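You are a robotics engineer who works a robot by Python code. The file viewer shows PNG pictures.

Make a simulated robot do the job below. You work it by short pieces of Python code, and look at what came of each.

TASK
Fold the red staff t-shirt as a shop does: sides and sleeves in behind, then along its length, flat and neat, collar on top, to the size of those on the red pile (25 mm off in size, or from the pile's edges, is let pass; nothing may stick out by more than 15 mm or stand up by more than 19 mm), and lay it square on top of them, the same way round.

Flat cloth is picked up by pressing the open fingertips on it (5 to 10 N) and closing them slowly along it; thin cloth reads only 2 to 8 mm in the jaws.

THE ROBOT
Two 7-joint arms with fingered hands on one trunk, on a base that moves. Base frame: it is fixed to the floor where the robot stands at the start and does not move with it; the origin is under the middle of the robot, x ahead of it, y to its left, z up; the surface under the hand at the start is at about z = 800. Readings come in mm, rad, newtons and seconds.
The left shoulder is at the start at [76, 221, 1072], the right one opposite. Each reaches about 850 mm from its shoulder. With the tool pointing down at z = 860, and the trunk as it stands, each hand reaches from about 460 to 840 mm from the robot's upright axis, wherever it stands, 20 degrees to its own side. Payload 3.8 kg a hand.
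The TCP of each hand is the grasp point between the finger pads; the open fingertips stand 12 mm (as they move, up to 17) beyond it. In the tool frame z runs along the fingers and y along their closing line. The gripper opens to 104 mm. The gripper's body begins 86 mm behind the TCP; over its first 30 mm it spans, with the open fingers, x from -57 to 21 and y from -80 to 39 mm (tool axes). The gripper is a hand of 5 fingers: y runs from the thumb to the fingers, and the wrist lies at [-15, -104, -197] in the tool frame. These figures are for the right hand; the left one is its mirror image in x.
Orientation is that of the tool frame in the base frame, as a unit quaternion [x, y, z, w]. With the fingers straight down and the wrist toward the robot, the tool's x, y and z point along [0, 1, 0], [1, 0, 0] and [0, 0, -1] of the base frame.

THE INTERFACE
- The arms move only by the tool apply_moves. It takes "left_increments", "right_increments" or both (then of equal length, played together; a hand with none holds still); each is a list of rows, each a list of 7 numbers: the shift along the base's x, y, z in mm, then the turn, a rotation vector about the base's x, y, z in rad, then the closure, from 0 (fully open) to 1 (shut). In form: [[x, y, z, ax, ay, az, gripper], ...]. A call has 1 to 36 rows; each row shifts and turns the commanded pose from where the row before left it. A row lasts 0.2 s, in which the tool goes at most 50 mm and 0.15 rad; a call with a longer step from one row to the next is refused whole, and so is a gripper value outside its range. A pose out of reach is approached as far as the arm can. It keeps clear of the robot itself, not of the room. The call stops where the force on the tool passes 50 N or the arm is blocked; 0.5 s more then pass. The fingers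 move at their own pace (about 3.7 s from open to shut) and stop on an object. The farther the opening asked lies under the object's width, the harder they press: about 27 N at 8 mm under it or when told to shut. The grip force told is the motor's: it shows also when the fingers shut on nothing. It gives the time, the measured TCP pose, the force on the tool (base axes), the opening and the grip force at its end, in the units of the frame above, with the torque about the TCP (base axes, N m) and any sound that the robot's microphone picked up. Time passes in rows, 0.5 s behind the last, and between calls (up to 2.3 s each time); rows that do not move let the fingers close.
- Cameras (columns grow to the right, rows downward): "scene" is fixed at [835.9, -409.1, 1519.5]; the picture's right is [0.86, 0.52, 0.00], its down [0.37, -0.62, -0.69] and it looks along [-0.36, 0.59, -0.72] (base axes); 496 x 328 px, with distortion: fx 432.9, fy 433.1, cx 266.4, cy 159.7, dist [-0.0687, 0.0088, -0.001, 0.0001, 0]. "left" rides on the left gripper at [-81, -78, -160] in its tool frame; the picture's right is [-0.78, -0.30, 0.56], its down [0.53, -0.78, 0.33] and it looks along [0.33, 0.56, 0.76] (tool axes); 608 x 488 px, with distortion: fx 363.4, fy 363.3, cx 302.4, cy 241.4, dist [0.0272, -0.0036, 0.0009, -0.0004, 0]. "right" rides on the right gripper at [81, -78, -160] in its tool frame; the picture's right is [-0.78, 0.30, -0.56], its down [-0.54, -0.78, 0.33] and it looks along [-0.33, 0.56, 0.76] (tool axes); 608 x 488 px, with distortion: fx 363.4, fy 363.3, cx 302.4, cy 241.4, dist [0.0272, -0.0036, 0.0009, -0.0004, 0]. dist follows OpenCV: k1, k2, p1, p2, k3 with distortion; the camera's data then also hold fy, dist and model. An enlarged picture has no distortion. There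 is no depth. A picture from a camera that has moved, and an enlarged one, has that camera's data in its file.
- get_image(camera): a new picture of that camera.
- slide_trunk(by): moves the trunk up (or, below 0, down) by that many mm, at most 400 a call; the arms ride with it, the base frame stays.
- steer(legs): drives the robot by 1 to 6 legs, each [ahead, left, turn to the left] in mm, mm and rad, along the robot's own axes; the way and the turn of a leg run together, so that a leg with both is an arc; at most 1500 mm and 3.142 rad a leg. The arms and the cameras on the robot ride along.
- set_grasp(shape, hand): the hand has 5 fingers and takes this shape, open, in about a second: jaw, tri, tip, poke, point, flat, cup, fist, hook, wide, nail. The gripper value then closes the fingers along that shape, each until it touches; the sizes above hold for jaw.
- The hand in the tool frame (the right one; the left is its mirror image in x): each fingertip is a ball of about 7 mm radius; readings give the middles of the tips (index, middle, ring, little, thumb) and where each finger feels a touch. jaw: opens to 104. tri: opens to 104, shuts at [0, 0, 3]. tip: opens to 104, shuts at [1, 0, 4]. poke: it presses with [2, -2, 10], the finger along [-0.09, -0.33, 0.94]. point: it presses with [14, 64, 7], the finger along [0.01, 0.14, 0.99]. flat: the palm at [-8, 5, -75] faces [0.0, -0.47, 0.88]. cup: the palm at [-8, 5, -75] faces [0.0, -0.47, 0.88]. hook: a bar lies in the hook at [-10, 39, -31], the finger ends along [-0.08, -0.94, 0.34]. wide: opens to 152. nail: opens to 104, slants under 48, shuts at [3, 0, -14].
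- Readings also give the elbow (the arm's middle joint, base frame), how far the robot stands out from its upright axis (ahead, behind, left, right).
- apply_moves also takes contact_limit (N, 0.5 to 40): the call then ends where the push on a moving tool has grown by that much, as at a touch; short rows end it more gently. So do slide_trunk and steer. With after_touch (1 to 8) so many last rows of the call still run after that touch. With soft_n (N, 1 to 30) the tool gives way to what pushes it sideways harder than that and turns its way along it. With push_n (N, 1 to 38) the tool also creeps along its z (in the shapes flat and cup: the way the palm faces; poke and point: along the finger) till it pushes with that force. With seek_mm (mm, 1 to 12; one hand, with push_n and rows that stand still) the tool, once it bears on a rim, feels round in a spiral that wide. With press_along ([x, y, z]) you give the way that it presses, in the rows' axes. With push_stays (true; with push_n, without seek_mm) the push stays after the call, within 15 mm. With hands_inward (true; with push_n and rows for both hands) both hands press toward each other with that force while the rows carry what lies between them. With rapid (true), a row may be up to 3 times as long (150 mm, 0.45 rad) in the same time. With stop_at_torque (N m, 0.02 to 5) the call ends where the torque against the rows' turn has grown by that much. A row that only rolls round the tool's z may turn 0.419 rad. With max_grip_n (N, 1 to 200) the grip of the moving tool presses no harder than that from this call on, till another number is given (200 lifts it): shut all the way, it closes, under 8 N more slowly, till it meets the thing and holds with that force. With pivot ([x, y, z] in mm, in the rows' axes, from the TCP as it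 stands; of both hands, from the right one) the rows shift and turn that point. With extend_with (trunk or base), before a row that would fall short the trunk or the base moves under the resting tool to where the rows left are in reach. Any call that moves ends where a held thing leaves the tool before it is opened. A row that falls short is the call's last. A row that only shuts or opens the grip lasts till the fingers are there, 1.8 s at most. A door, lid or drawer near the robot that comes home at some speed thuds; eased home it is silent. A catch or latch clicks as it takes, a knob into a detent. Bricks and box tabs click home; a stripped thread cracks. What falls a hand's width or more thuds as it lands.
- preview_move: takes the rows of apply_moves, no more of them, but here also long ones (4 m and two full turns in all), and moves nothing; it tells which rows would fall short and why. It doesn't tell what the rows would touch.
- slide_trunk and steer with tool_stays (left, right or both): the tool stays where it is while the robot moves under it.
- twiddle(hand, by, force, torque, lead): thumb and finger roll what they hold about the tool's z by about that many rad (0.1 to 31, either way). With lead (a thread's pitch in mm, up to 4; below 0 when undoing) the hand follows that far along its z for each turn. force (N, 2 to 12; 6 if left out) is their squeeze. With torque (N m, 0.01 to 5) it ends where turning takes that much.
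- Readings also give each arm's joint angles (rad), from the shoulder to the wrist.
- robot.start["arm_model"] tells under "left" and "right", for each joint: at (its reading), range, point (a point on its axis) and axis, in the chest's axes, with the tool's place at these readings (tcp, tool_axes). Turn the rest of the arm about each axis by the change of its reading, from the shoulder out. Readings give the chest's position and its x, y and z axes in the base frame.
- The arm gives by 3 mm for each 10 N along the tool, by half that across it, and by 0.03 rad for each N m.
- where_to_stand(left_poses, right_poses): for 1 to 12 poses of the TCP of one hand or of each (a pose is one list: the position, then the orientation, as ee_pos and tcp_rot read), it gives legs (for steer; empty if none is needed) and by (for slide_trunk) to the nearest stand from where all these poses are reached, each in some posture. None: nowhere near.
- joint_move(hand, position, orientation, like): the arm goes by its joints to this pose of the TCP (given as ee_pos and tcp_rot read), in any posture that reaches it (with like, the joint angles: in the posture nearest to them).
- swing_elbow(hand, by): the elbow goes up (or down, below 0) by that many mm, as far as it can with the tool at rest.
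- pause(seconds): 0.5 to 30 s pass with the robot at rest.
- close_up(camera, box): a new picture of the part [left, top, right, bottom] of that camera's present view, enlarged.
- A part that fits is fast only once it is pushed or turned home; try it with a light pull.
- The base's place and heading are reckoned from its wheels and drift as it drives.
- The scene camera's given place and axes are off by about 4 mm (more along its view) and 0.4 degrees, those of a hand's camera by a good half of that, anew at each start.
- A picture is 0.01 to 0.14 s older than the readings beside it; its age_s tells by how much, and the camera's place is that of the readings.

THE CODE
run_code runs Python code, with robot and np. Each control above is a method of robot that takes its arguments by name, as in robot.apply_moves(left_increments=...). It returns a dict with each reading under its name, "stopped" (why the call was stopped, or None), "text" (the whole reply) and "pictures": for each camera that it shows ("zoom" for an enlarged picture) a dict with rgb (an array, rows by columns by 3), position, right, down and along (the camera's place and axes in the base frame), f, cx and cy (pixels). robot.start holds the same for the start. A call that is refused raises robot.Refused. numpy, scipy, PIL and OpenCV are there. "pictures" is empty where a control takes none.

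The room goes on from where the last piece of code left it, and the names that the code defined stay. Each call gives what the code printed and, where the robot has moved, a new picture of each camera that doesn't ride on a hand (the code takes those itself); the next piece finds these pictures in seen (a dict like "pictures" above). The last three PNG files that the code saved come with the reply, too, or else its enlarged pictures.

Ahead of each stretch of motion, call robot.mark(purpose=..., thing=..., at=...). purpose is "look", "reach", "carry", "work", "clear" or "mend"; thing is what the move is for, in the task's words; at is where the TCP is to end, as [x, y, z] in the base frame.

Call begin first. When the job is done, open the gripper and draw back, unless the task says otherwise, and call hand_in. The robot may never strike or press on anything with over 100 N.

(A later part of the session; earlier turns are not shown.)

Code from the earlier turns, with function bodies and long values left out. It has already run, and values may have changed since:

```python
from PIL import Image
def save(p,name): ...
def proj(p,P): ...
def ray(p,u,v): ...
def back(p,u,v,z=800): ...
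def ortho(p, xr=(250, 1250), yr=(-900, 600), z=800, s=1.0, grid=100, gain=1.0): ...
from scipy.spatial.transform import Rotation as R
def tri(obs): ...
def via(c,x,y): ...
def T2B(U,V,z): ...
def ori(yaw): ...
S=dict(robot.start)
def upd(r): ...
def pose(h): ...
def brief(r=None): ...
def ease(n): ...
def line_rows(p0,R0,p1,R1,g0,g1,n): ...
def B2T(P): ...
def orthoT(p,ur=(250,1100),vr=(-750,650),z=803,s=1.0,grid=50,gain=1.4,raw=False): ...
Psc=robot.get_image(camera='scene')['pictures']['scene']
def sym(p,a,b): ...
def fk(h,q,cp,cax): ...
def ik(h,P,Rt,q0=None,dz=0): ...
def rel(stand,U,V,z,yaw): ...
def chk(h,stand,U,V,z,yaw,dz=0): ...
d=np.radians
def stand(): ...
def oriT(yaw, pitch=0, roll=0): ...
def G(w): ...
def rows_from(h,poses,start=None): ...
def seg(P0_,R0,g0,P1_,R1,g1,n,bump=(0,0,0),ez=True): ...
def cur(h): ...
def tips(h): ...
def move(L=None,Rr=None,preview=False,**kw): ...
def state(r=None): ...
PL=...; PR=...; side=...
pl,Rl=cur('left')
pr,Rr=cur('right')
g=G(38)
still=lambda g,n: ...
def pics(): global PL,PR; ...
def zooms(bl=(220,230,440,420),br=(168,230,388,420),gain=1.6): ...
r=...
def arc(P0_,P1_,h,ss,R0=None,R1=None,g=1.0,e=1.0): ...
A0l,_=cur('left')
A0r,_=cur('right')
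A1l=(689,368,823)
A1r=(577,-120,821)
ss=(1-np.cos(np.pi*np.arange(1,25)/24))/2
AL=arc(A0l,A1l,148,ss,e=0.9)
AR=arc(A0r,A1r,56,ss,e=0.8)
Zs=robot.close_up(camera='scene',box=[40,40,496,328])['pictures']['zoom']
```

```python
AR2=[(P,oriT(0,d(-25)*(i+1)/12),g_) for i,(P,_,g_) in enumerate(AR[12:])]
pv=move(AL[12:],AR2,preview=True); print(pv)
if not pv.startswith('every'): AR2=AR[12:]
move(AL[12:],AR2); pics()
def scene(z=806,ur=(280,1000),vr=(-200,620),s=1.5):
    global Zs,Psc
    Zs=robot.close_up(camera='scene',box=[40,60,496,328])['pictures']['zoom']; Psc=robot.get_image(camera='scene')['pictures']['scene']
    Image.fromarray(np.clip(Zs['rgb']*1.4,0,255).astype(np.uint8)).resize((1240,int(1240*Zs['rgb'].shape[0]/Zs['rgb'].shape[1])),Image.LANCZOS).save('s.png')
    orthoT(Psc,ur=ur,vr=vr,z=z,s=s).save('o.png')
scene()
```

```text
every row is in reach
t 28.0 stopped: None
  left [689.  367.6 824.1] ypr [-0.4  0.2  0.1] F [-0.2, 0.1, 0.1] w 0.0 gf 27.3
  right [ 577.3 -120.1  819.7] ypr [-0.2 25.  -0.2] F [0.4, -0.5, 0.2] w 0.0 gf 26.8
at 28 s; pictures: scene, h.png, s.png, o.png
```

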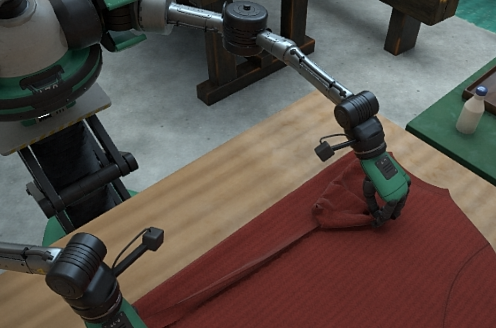

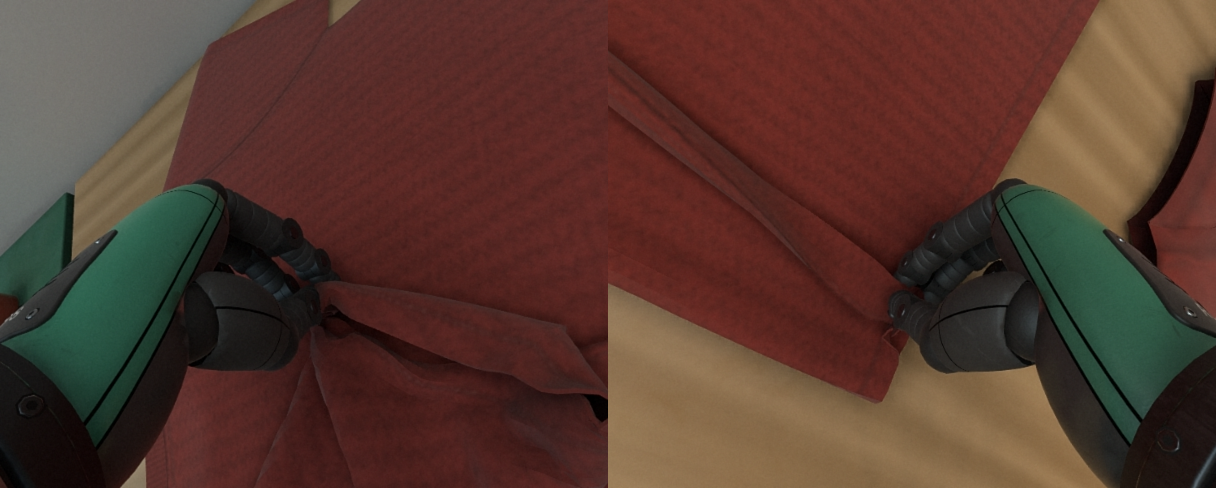

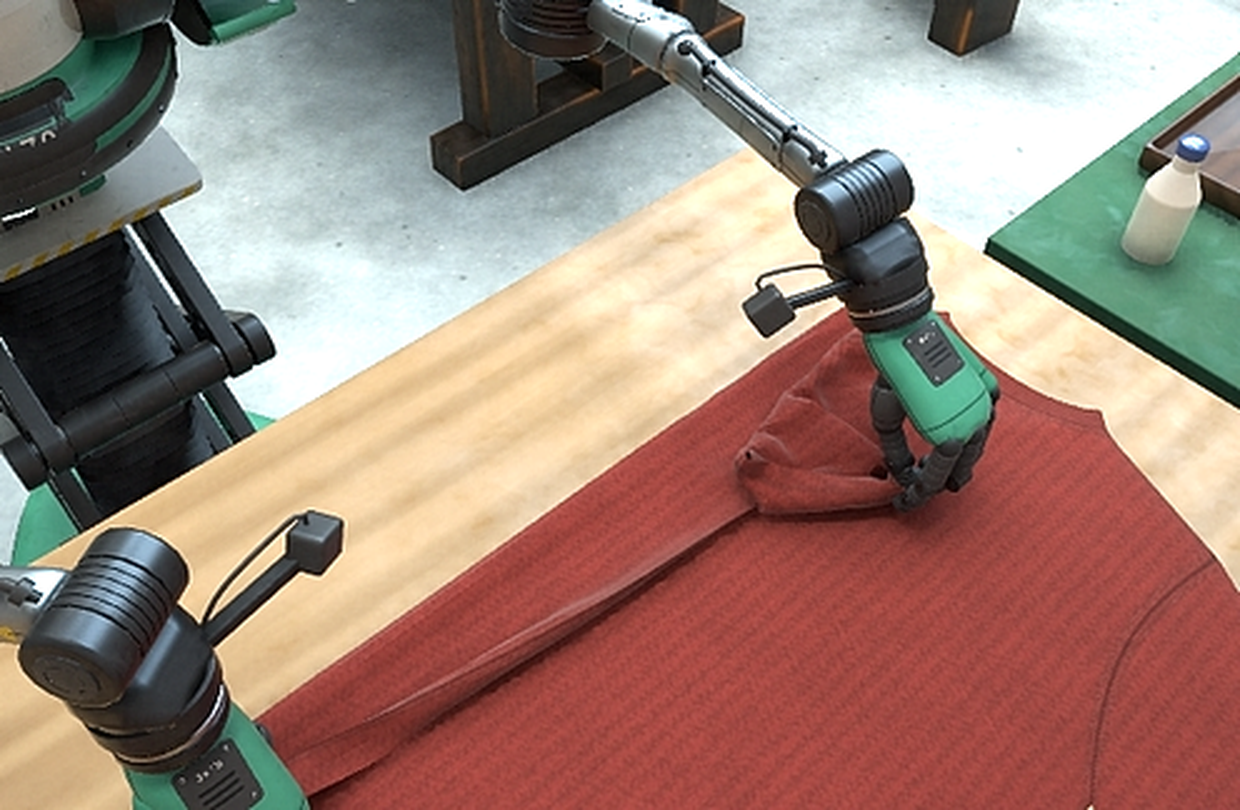

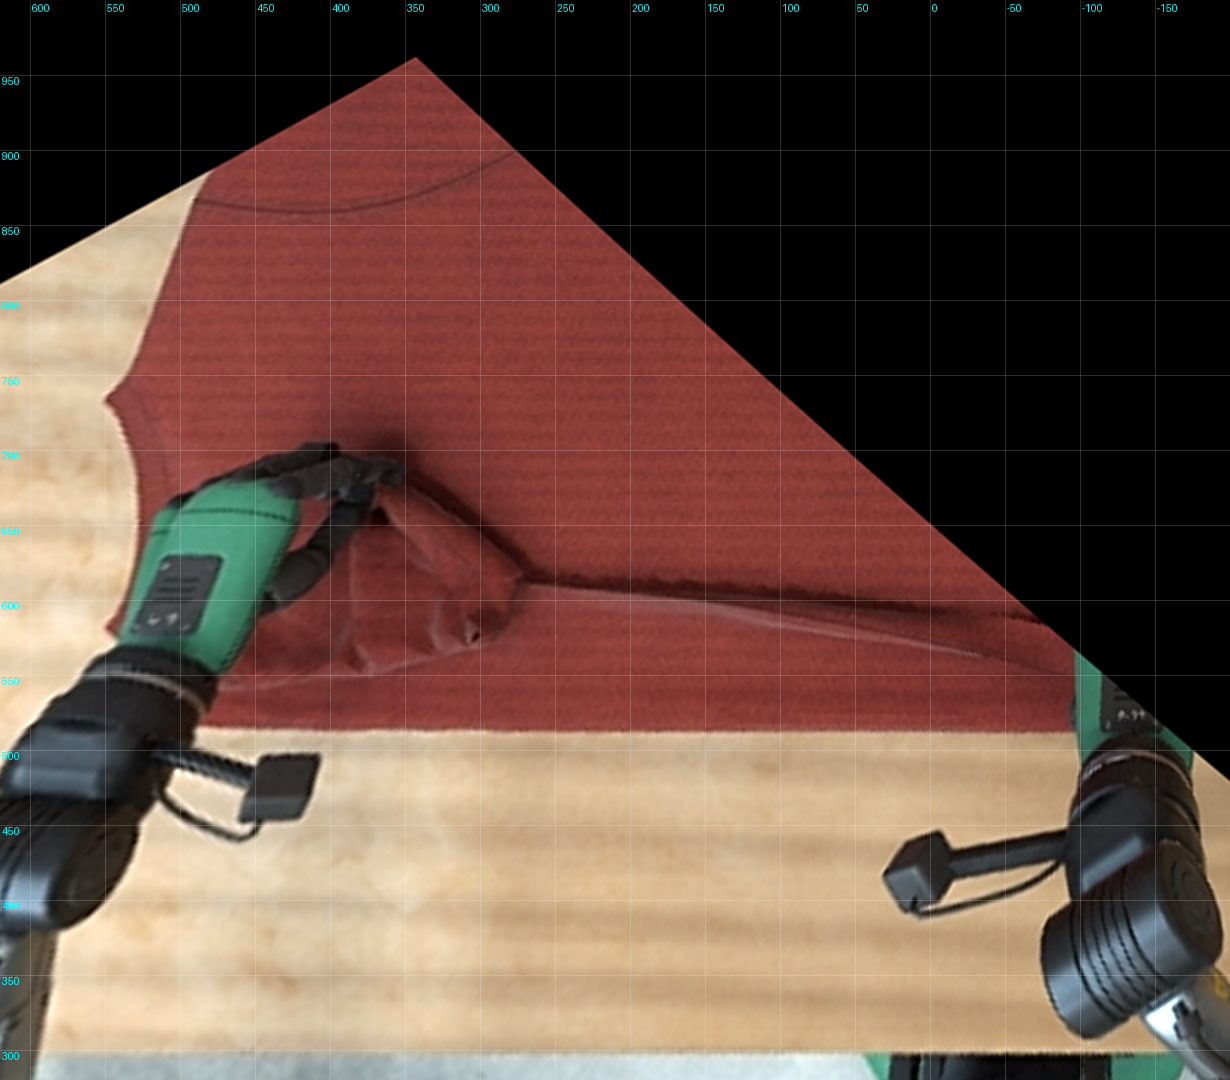

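```python
def zoom(c,box,name,gain=1.6,k=2):
    z=robot.close_up(camera=c,box=list(box))['pictures']['zoom']; a=np.clip(z['rgb']*gain,0,255).astype(np.uint8)
    Image.fromarray(a).resize((a.shape[1]*k,a.shape[0]*k),Image.LANCZOS).save(name); return z
za=zoom('scene',(295,150,415,240),'z1.png',k=3)
zb=zoom('left',(220,230,608,488),'z2.png',gain=2)
zc=zoom('right',(0,30,340,420),'z3.png',gain=2)
```

```text
at 28 s; pictures: z1.png, z2.png, z3.png
```

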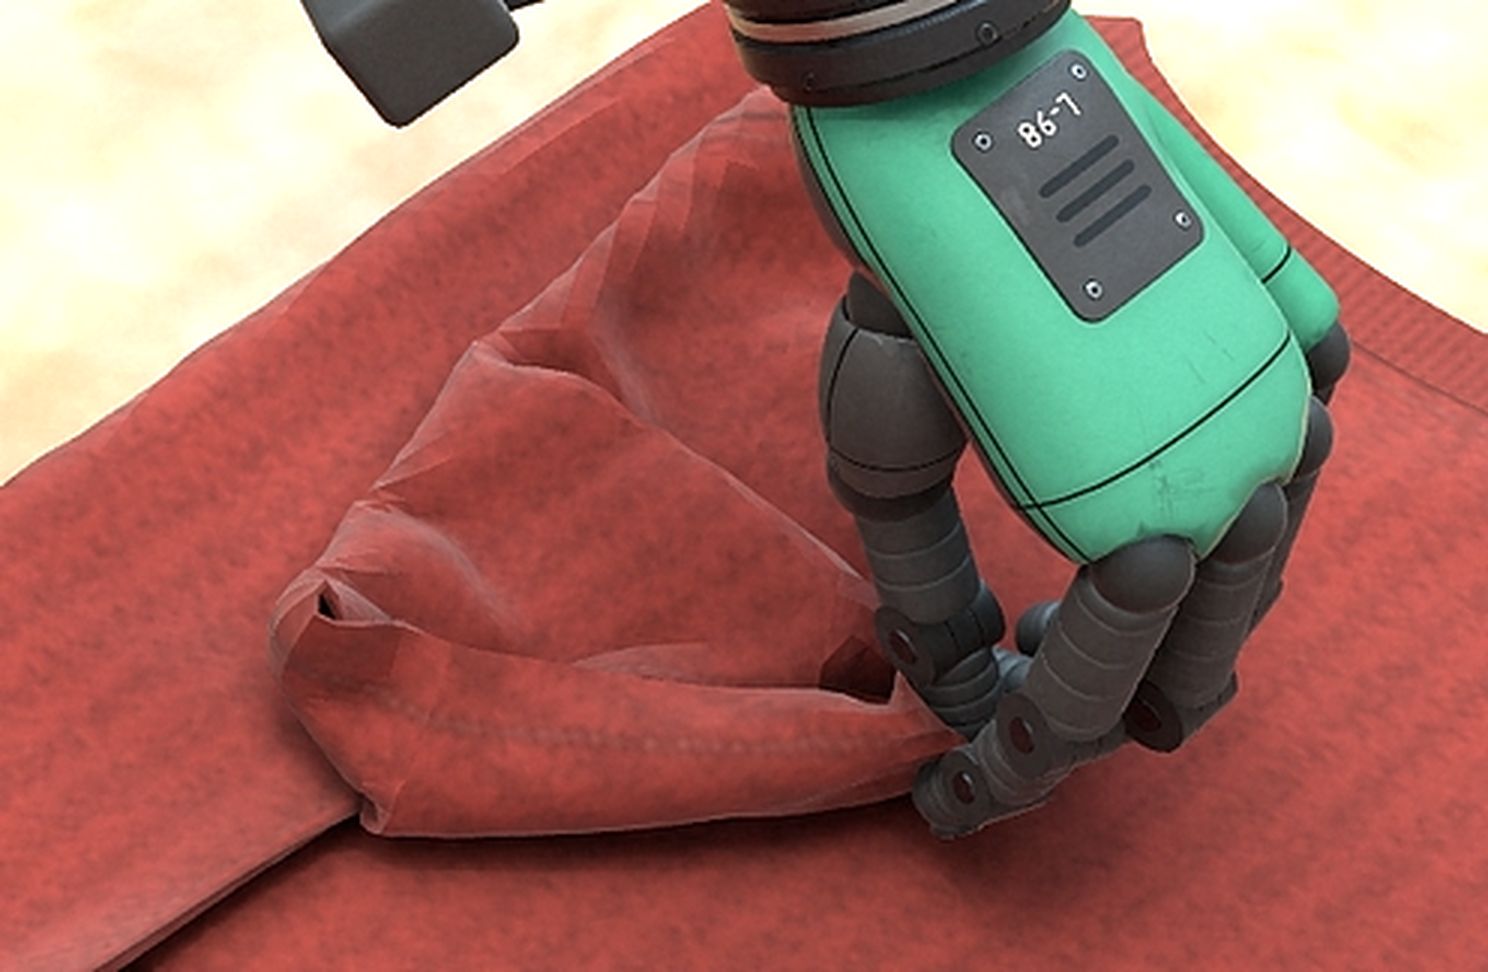

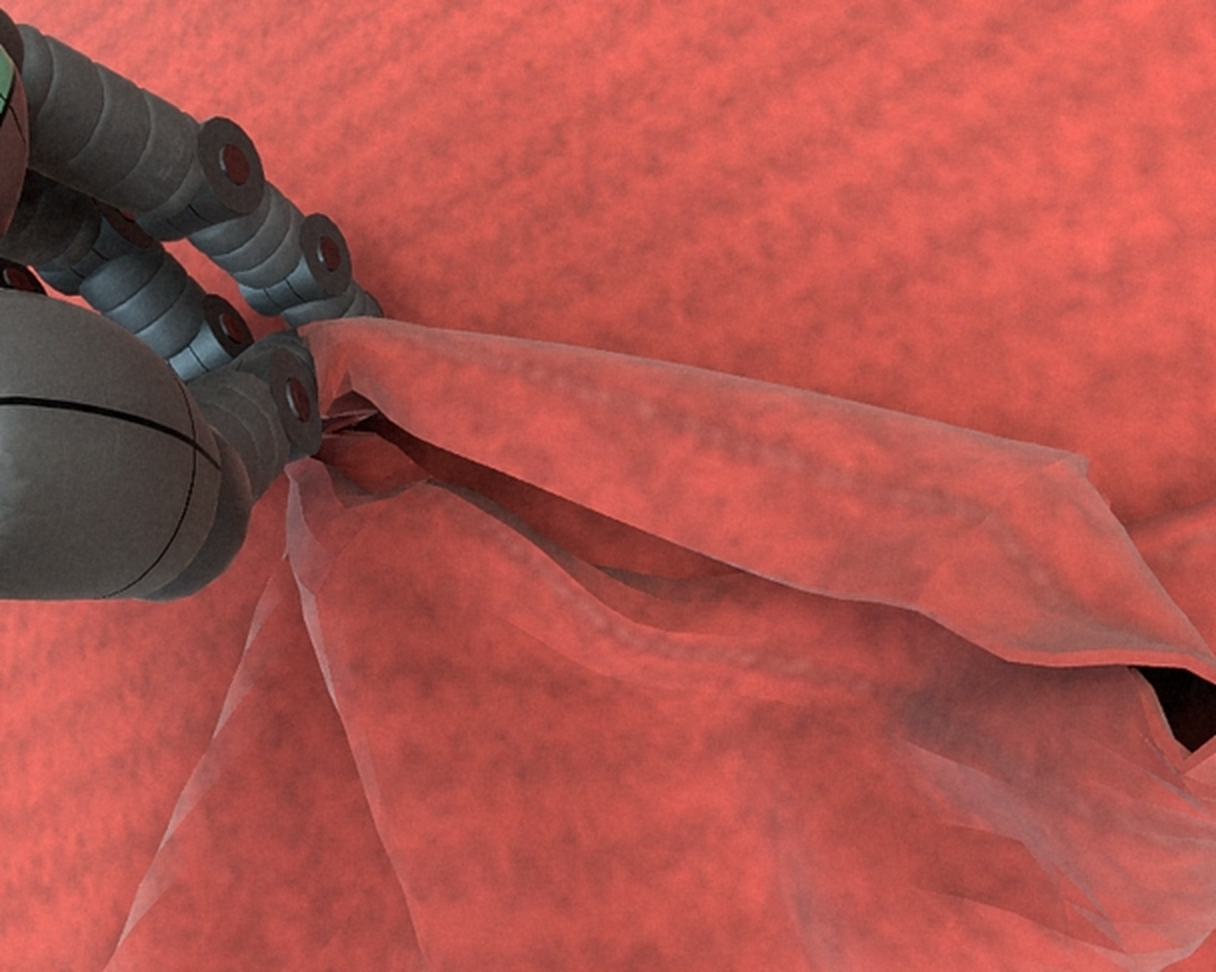

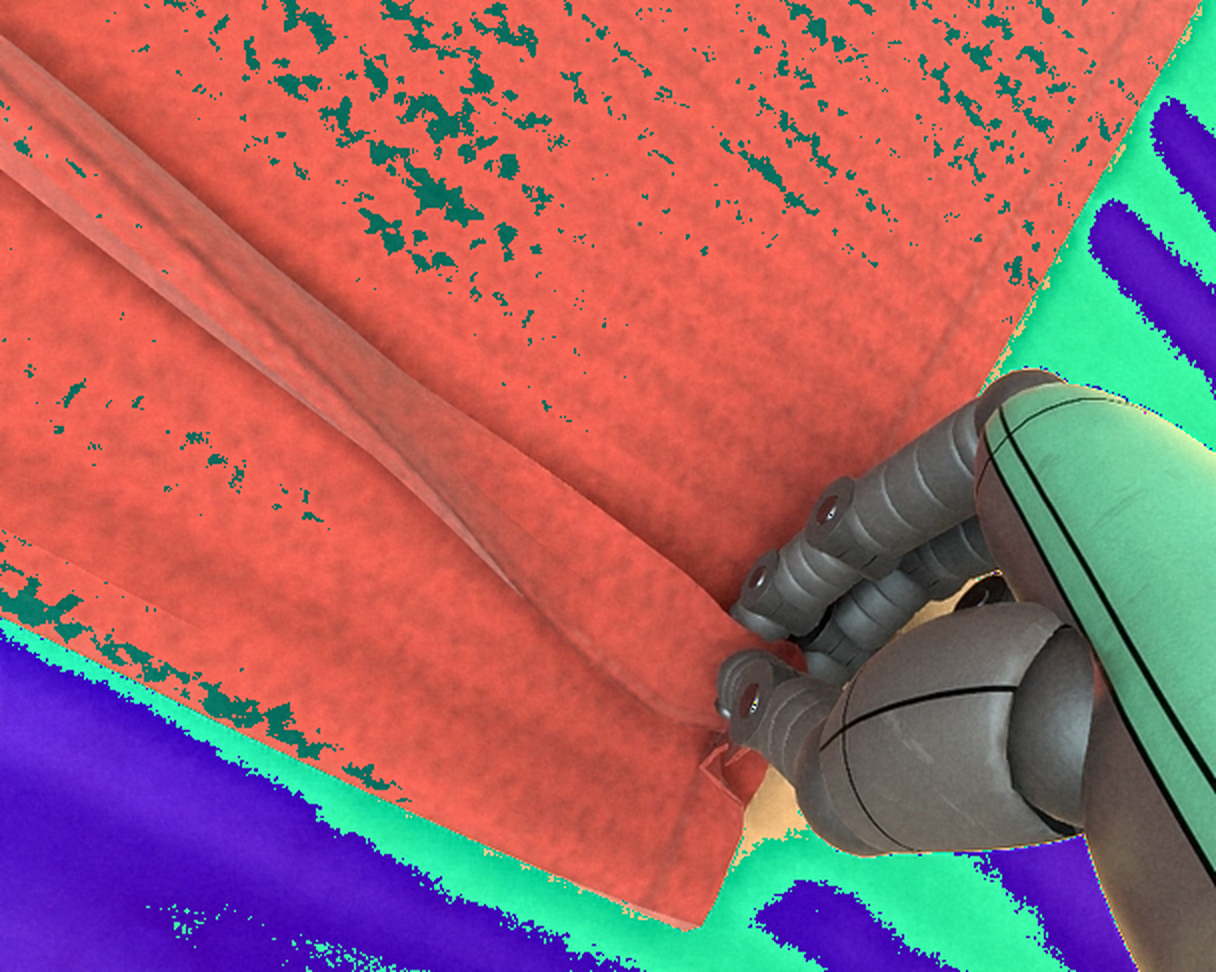

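```python
def zoom(c,box,name,gain=1.6,k=2):
    z=robot.close_up(camera=c,box=list(box))['pictures']['zoom']; a=np.clip(z['rgb'].astype(float)*gain,0,255).astype(np.uint8)
    Image.fromarray(a).resize((a.shape[1]*k,a.shape[0]*k),Image.LANCZOS).save(name); return z
def chain(h,wps,g0):
    p,Rr=cur(h); out=[]
    for (P,Rn,g1,n,*o) in wps:
        out+=seg(p,Rr,g0,P,Rn,g1,n,**(o[0] if o else dict(ez=False))); p,Rr,g0=np.array(P,float),Rn,g1
    return out
L=chain('left',[((697,368,821),oriT(0,d(3)),1,2),((716,368,821),oriT(0,d(8)),G(32),7),((735,366,826),oriT(0,d(14)),G(36),3),((745,360,900),oriT(0,d(20)),G(36),4)],1)
Rr_=chain('right',[((586,-120,820),oriT(0,d(-18)),1,2),((608,-120,821),oriT(0,d(0)),G(32),7),((632,-120,824),oriT(0),G(36),3),((660,-120,900),oriT(0),G(36),4)],1)
pv=move(L,Rr_,preview=True); print(pv)
if pv.startswith('every'):
    robot.mark(purpose='clear',thing='near side of the red t-shirt',at=list(T2B(745,360,900)))
    move(L,Rr_); pics(); scene()
```

```text
every row is in reach
t 31.8 stopped: None
  left [746.2 360.  899.3] ypr [  0.1 -20.2  -0.3] F [-0.1, -0.4, 0.3] w 34.2 gf 0.0
  right [ 659.8 -119.6  898.6] ypr [-0.3  0.2 -0. ] F [0.6, 0.1, -1.0] w 35.8 gf 0.0
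at 32 s; pictures: scene, h.png, s.png, o.png
```

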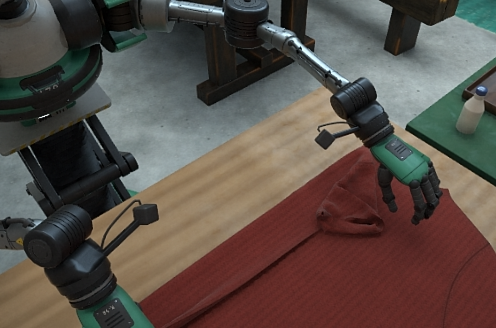

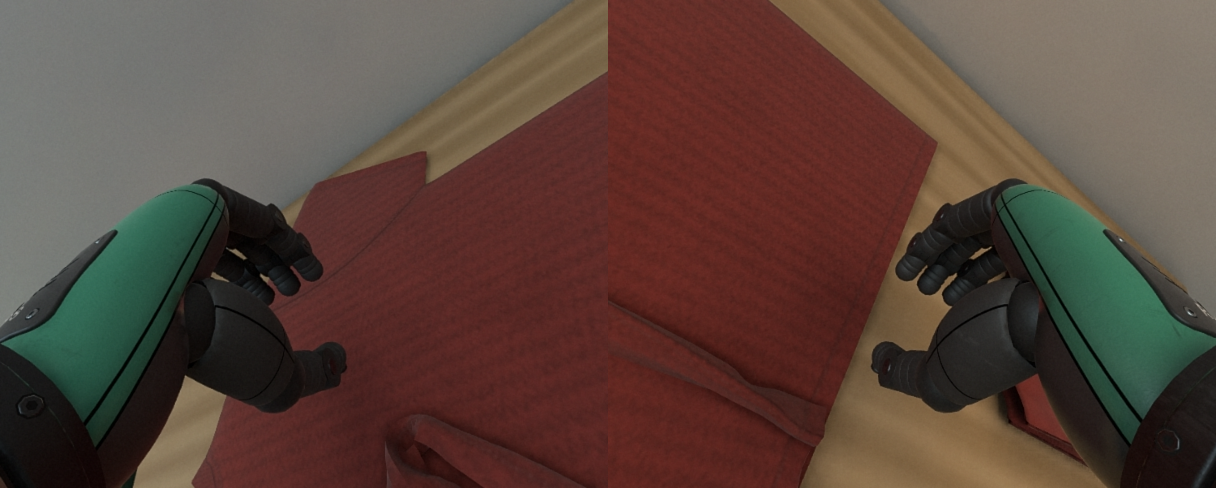

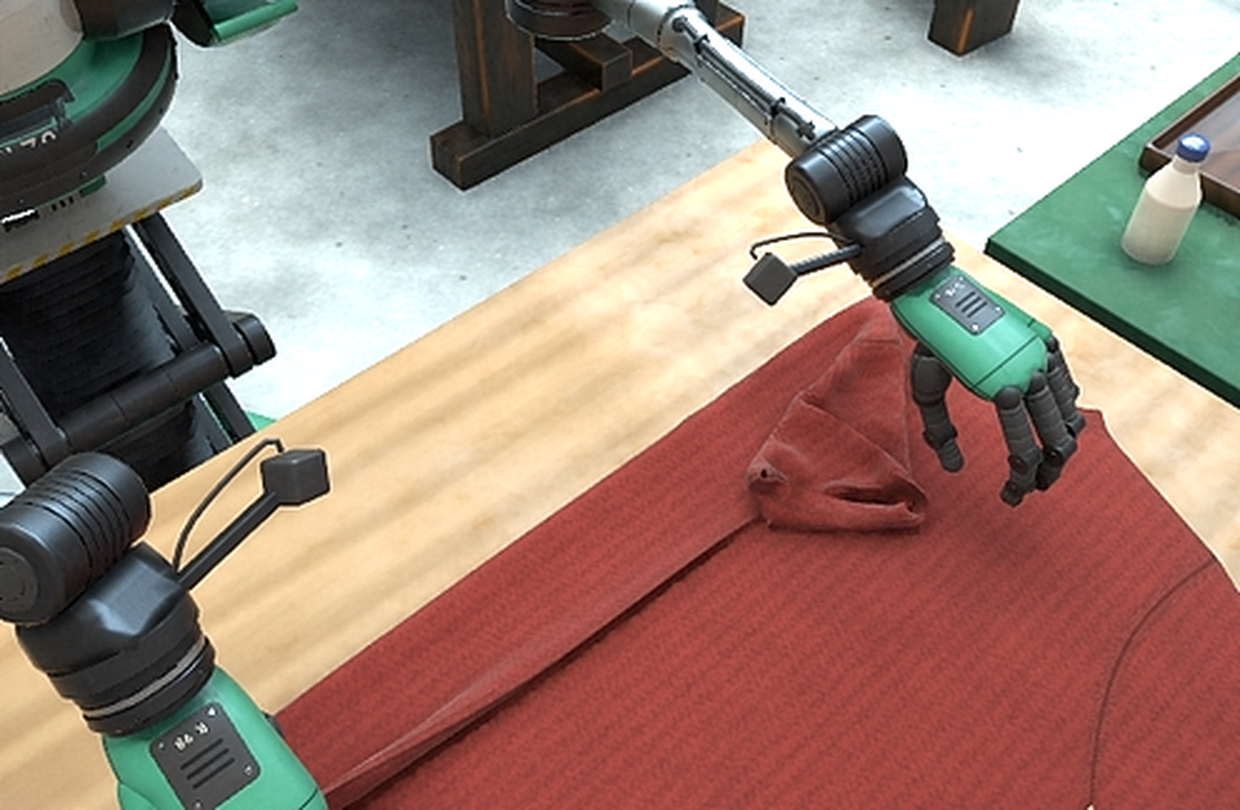

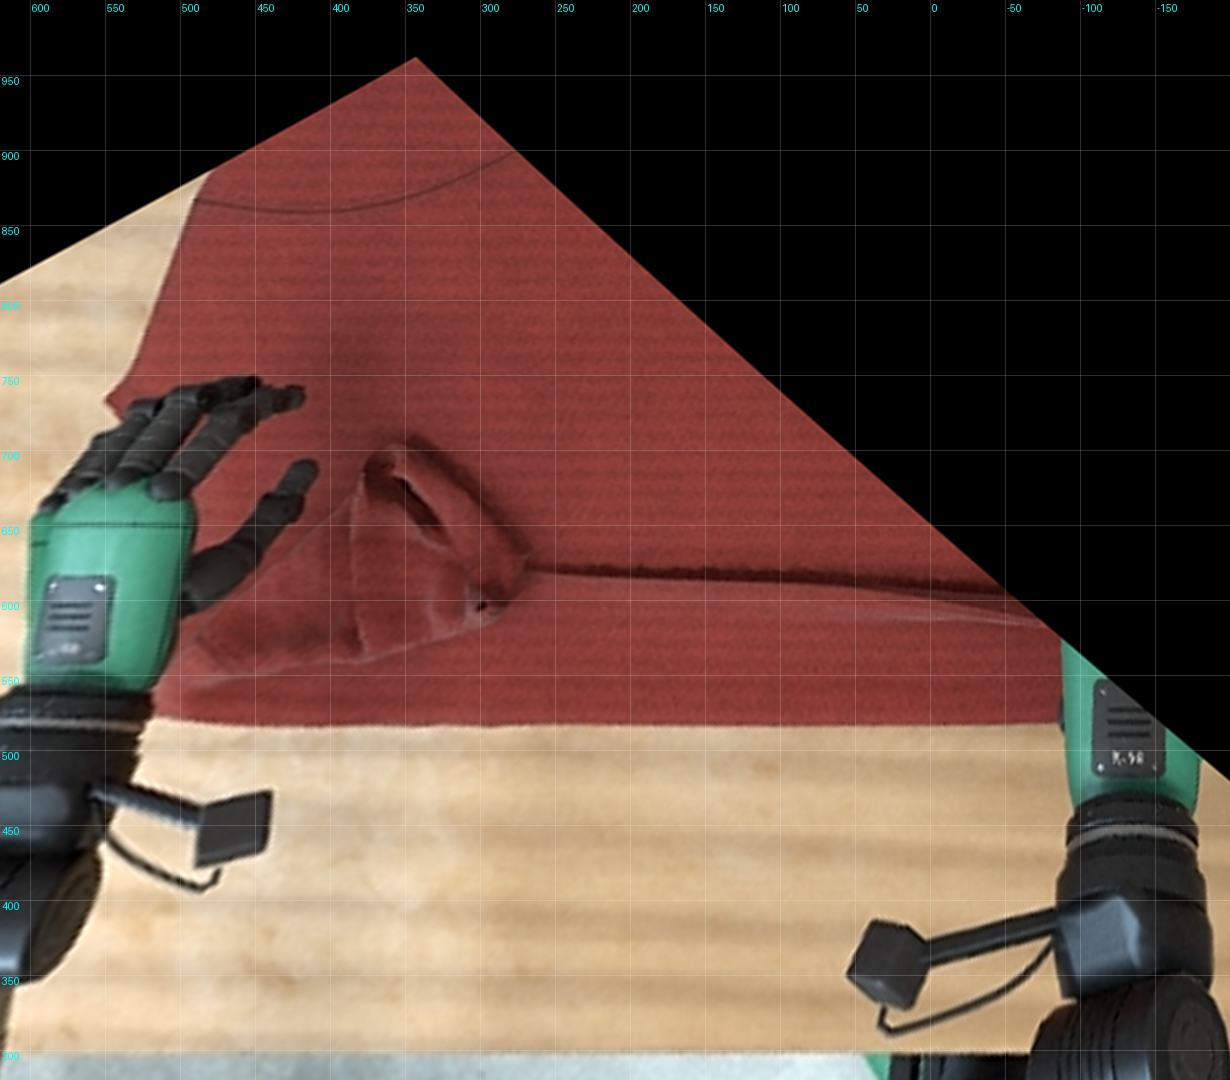

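```python
za=zoom('scene',(285,140,405,230),'z1.png',k=3,gain=1.4)
zb=zoom('left',(350,380,560,488),'z2.png',gain=1.6)
zc=zoom('right',(0,280,260,488),'z3.png',gain=1.6)
```

```text
at 32 s; pictures: z1.png, z2.png, z3.png
```

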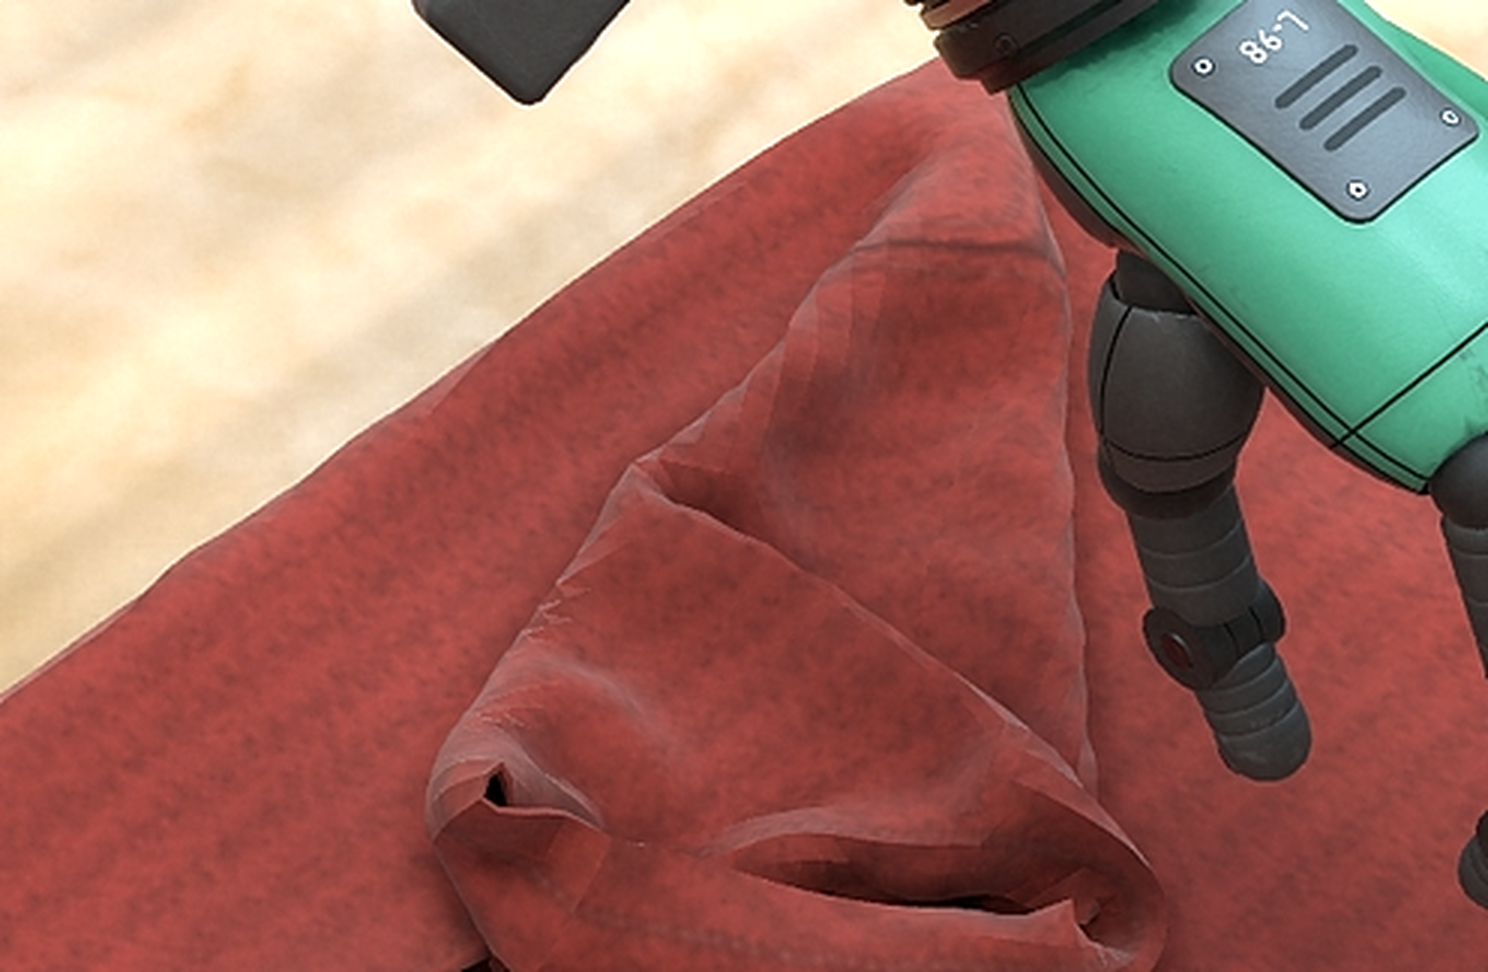

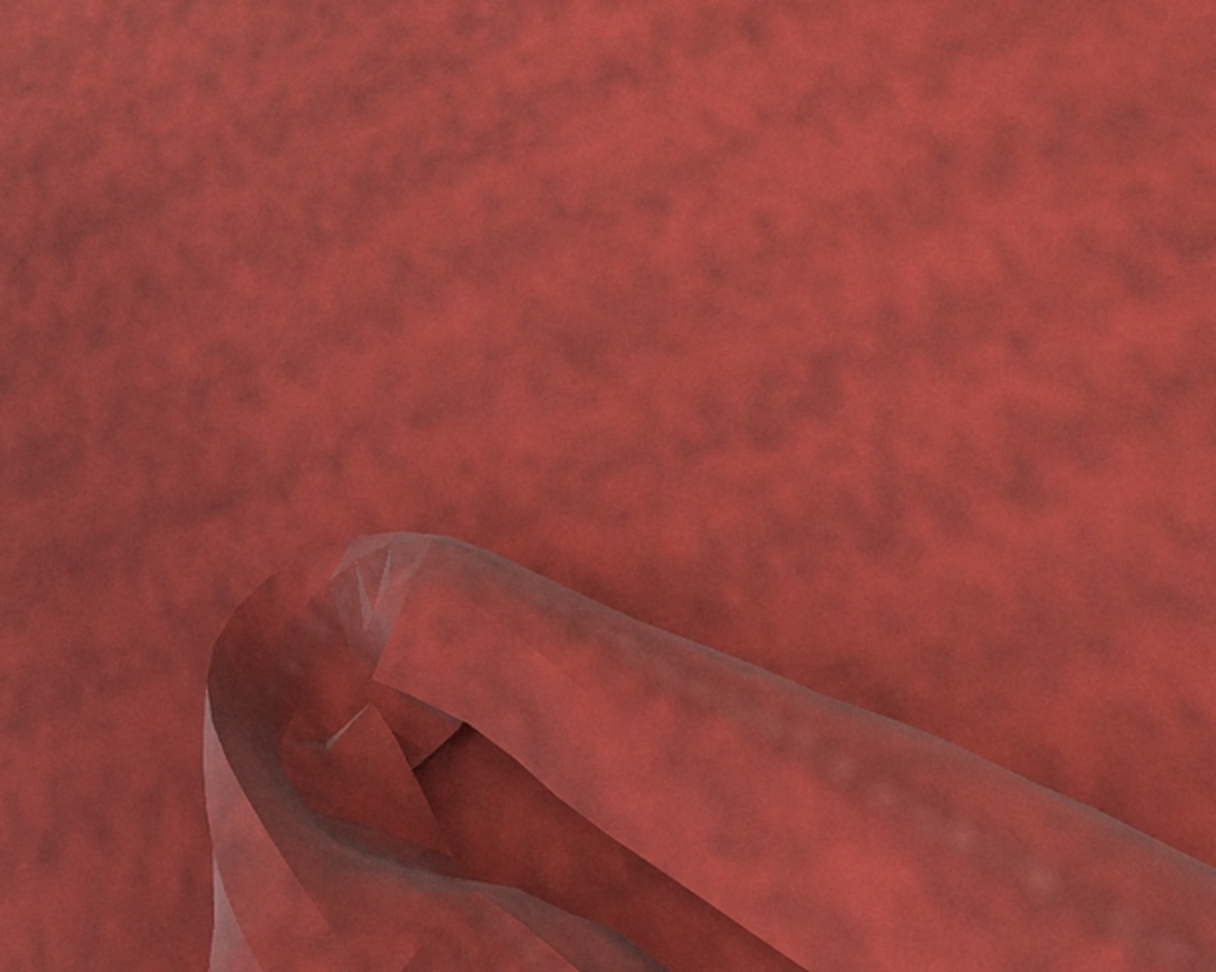

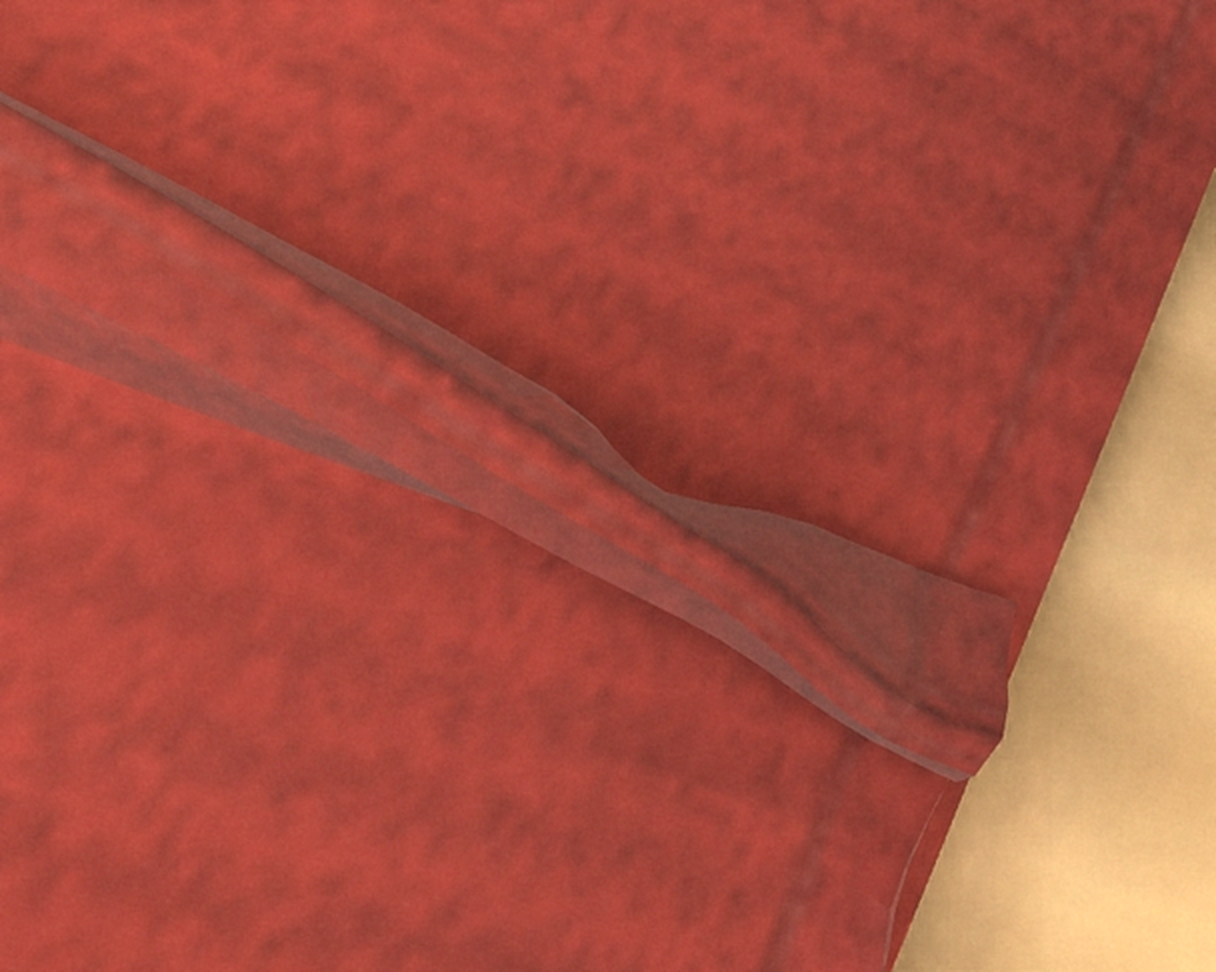

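```python
Zsl=za; Zsc0=Zs; PL0,PR0=PL,PR; Zhem0=zc
g8=G(10)
L=chain('left',[((545,335,880),oriT(0,d(-8)),g8,8,{})],G(36)); Rr_=chain('right',[((545,-108,865),oriT(0,d(-8)),g8,8,{})],G(36))
robot.mark(purpose='mend',thing='smooth the rumpled near sleeve and side edge',at=list(T2B(545,335,880)))
move(L,Rr_); pics(); scene(); print(S['left_fingertips'],S['right_fingertips'])
zb=zoom('left',(200,80,520,340),'z2.png',gain=1.6)
za=zoom('scene',(295,150,415,245),'z1.png',k=3,gain=1.4)
zc=zoom('right',(40,60,360,320),'z3.png',gain=1.6)
```

```text
t 33.9 stopped: None
  left [543.4 335.3 880. ] ypr [0.1 8.  0. ] F [-0.1, 0.1, 0.1] w 12.8 gf 6.8
  right [ 544.9 -108.6  866. ] ypr [0.  7.9 0.1] F [0.4, -0.1, -0.5] w 10.3 gf 0.0
[[-5.8, 10.0, 2.8], [11.1, 12.6, 2.7], [28.1, 12.9, 0.4], [42.7, 15.0, -12.1], [0.2, -8.1, 1.2]] [[6.1, 10.3, 2.8], [-11.3, 13.5, 4.5], [-26.7, 13.5, 0.5], [-42.5, 14.2, -12.0], [-0.2, -8.4, 1.7]]
at 34 s; pictures: scene, z2.png, z1.png, z3.png
```

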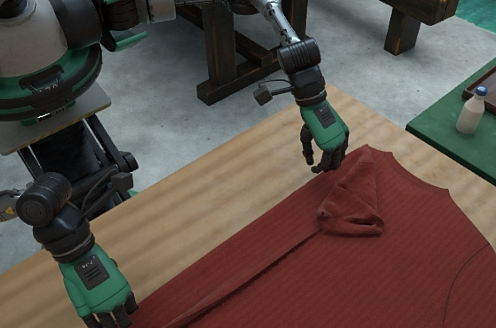

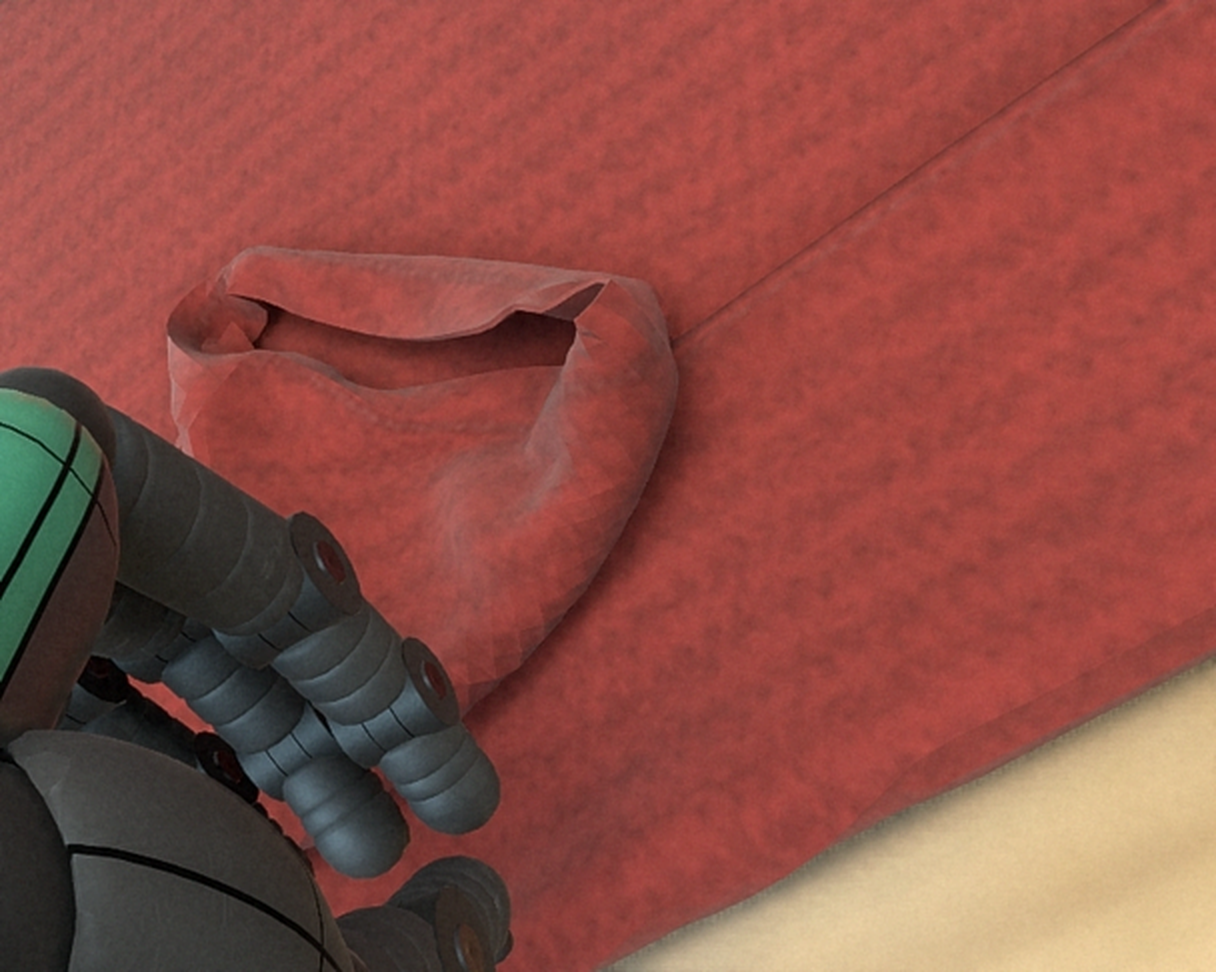

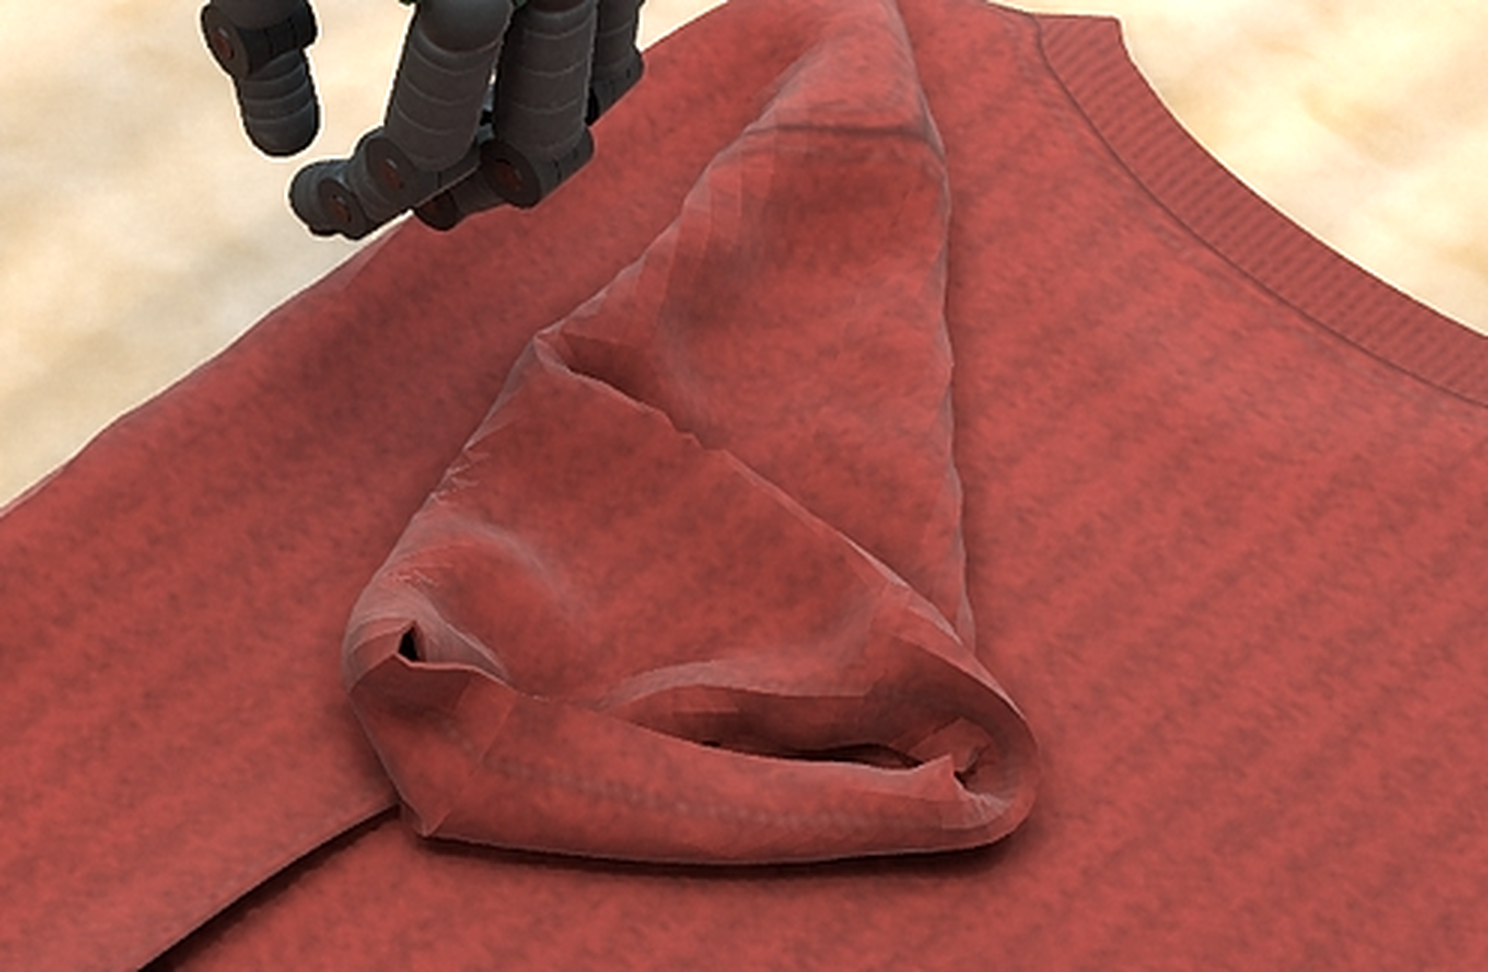

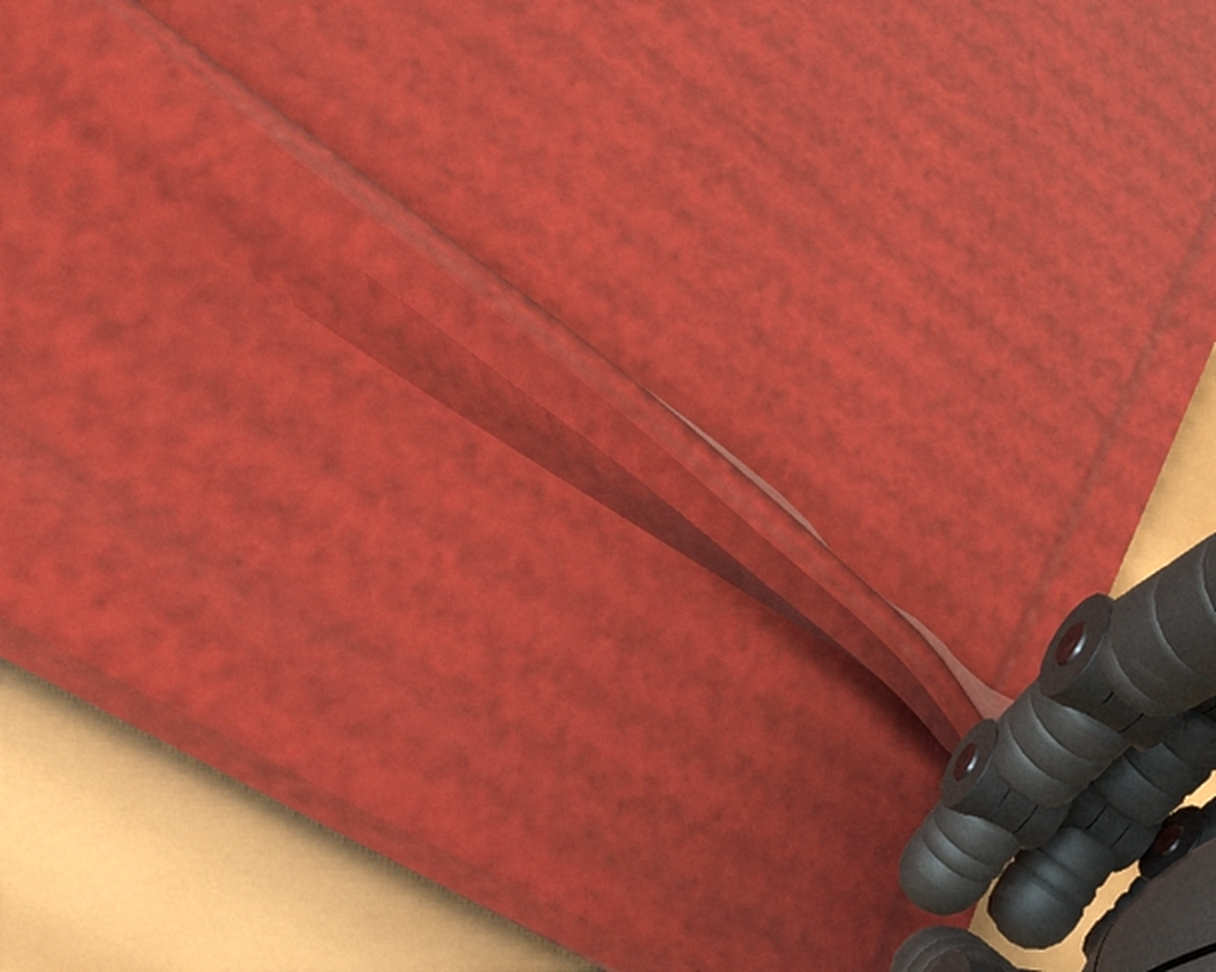

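```python
for n,a,b in[('lower corner',(608,281),(402,655)),('notch',(225,293),(950,757)),('armpit',(672,345),(395,805)),('front tip',(240,322),(960,720))]:
    X,e=tri([(zb,a[0]/2,a[1]/2),(za,b[0]/3,b[1]/3)]); print(n,np.round(B2T(X),1),np.round(e,1))
side(orthoT(PL,ur=(480,800),vr=(150,480),z=812,s=2.2),orthoT(PR,ur=(480,800),vr=(-180,150),z=810,s=2.2)).save('o.png')
```

```text
lower corner [619.8 271.6 851.2] [3. 3.]
notch [694.6 346.7 827.8] [2.7 2.7]
armpit [625.7 270.6 810.1] [4.3 4.3]
front tip [689.7 351.4 825.8] [1.4 1.4]
at 34 s; pictures: o.png
```

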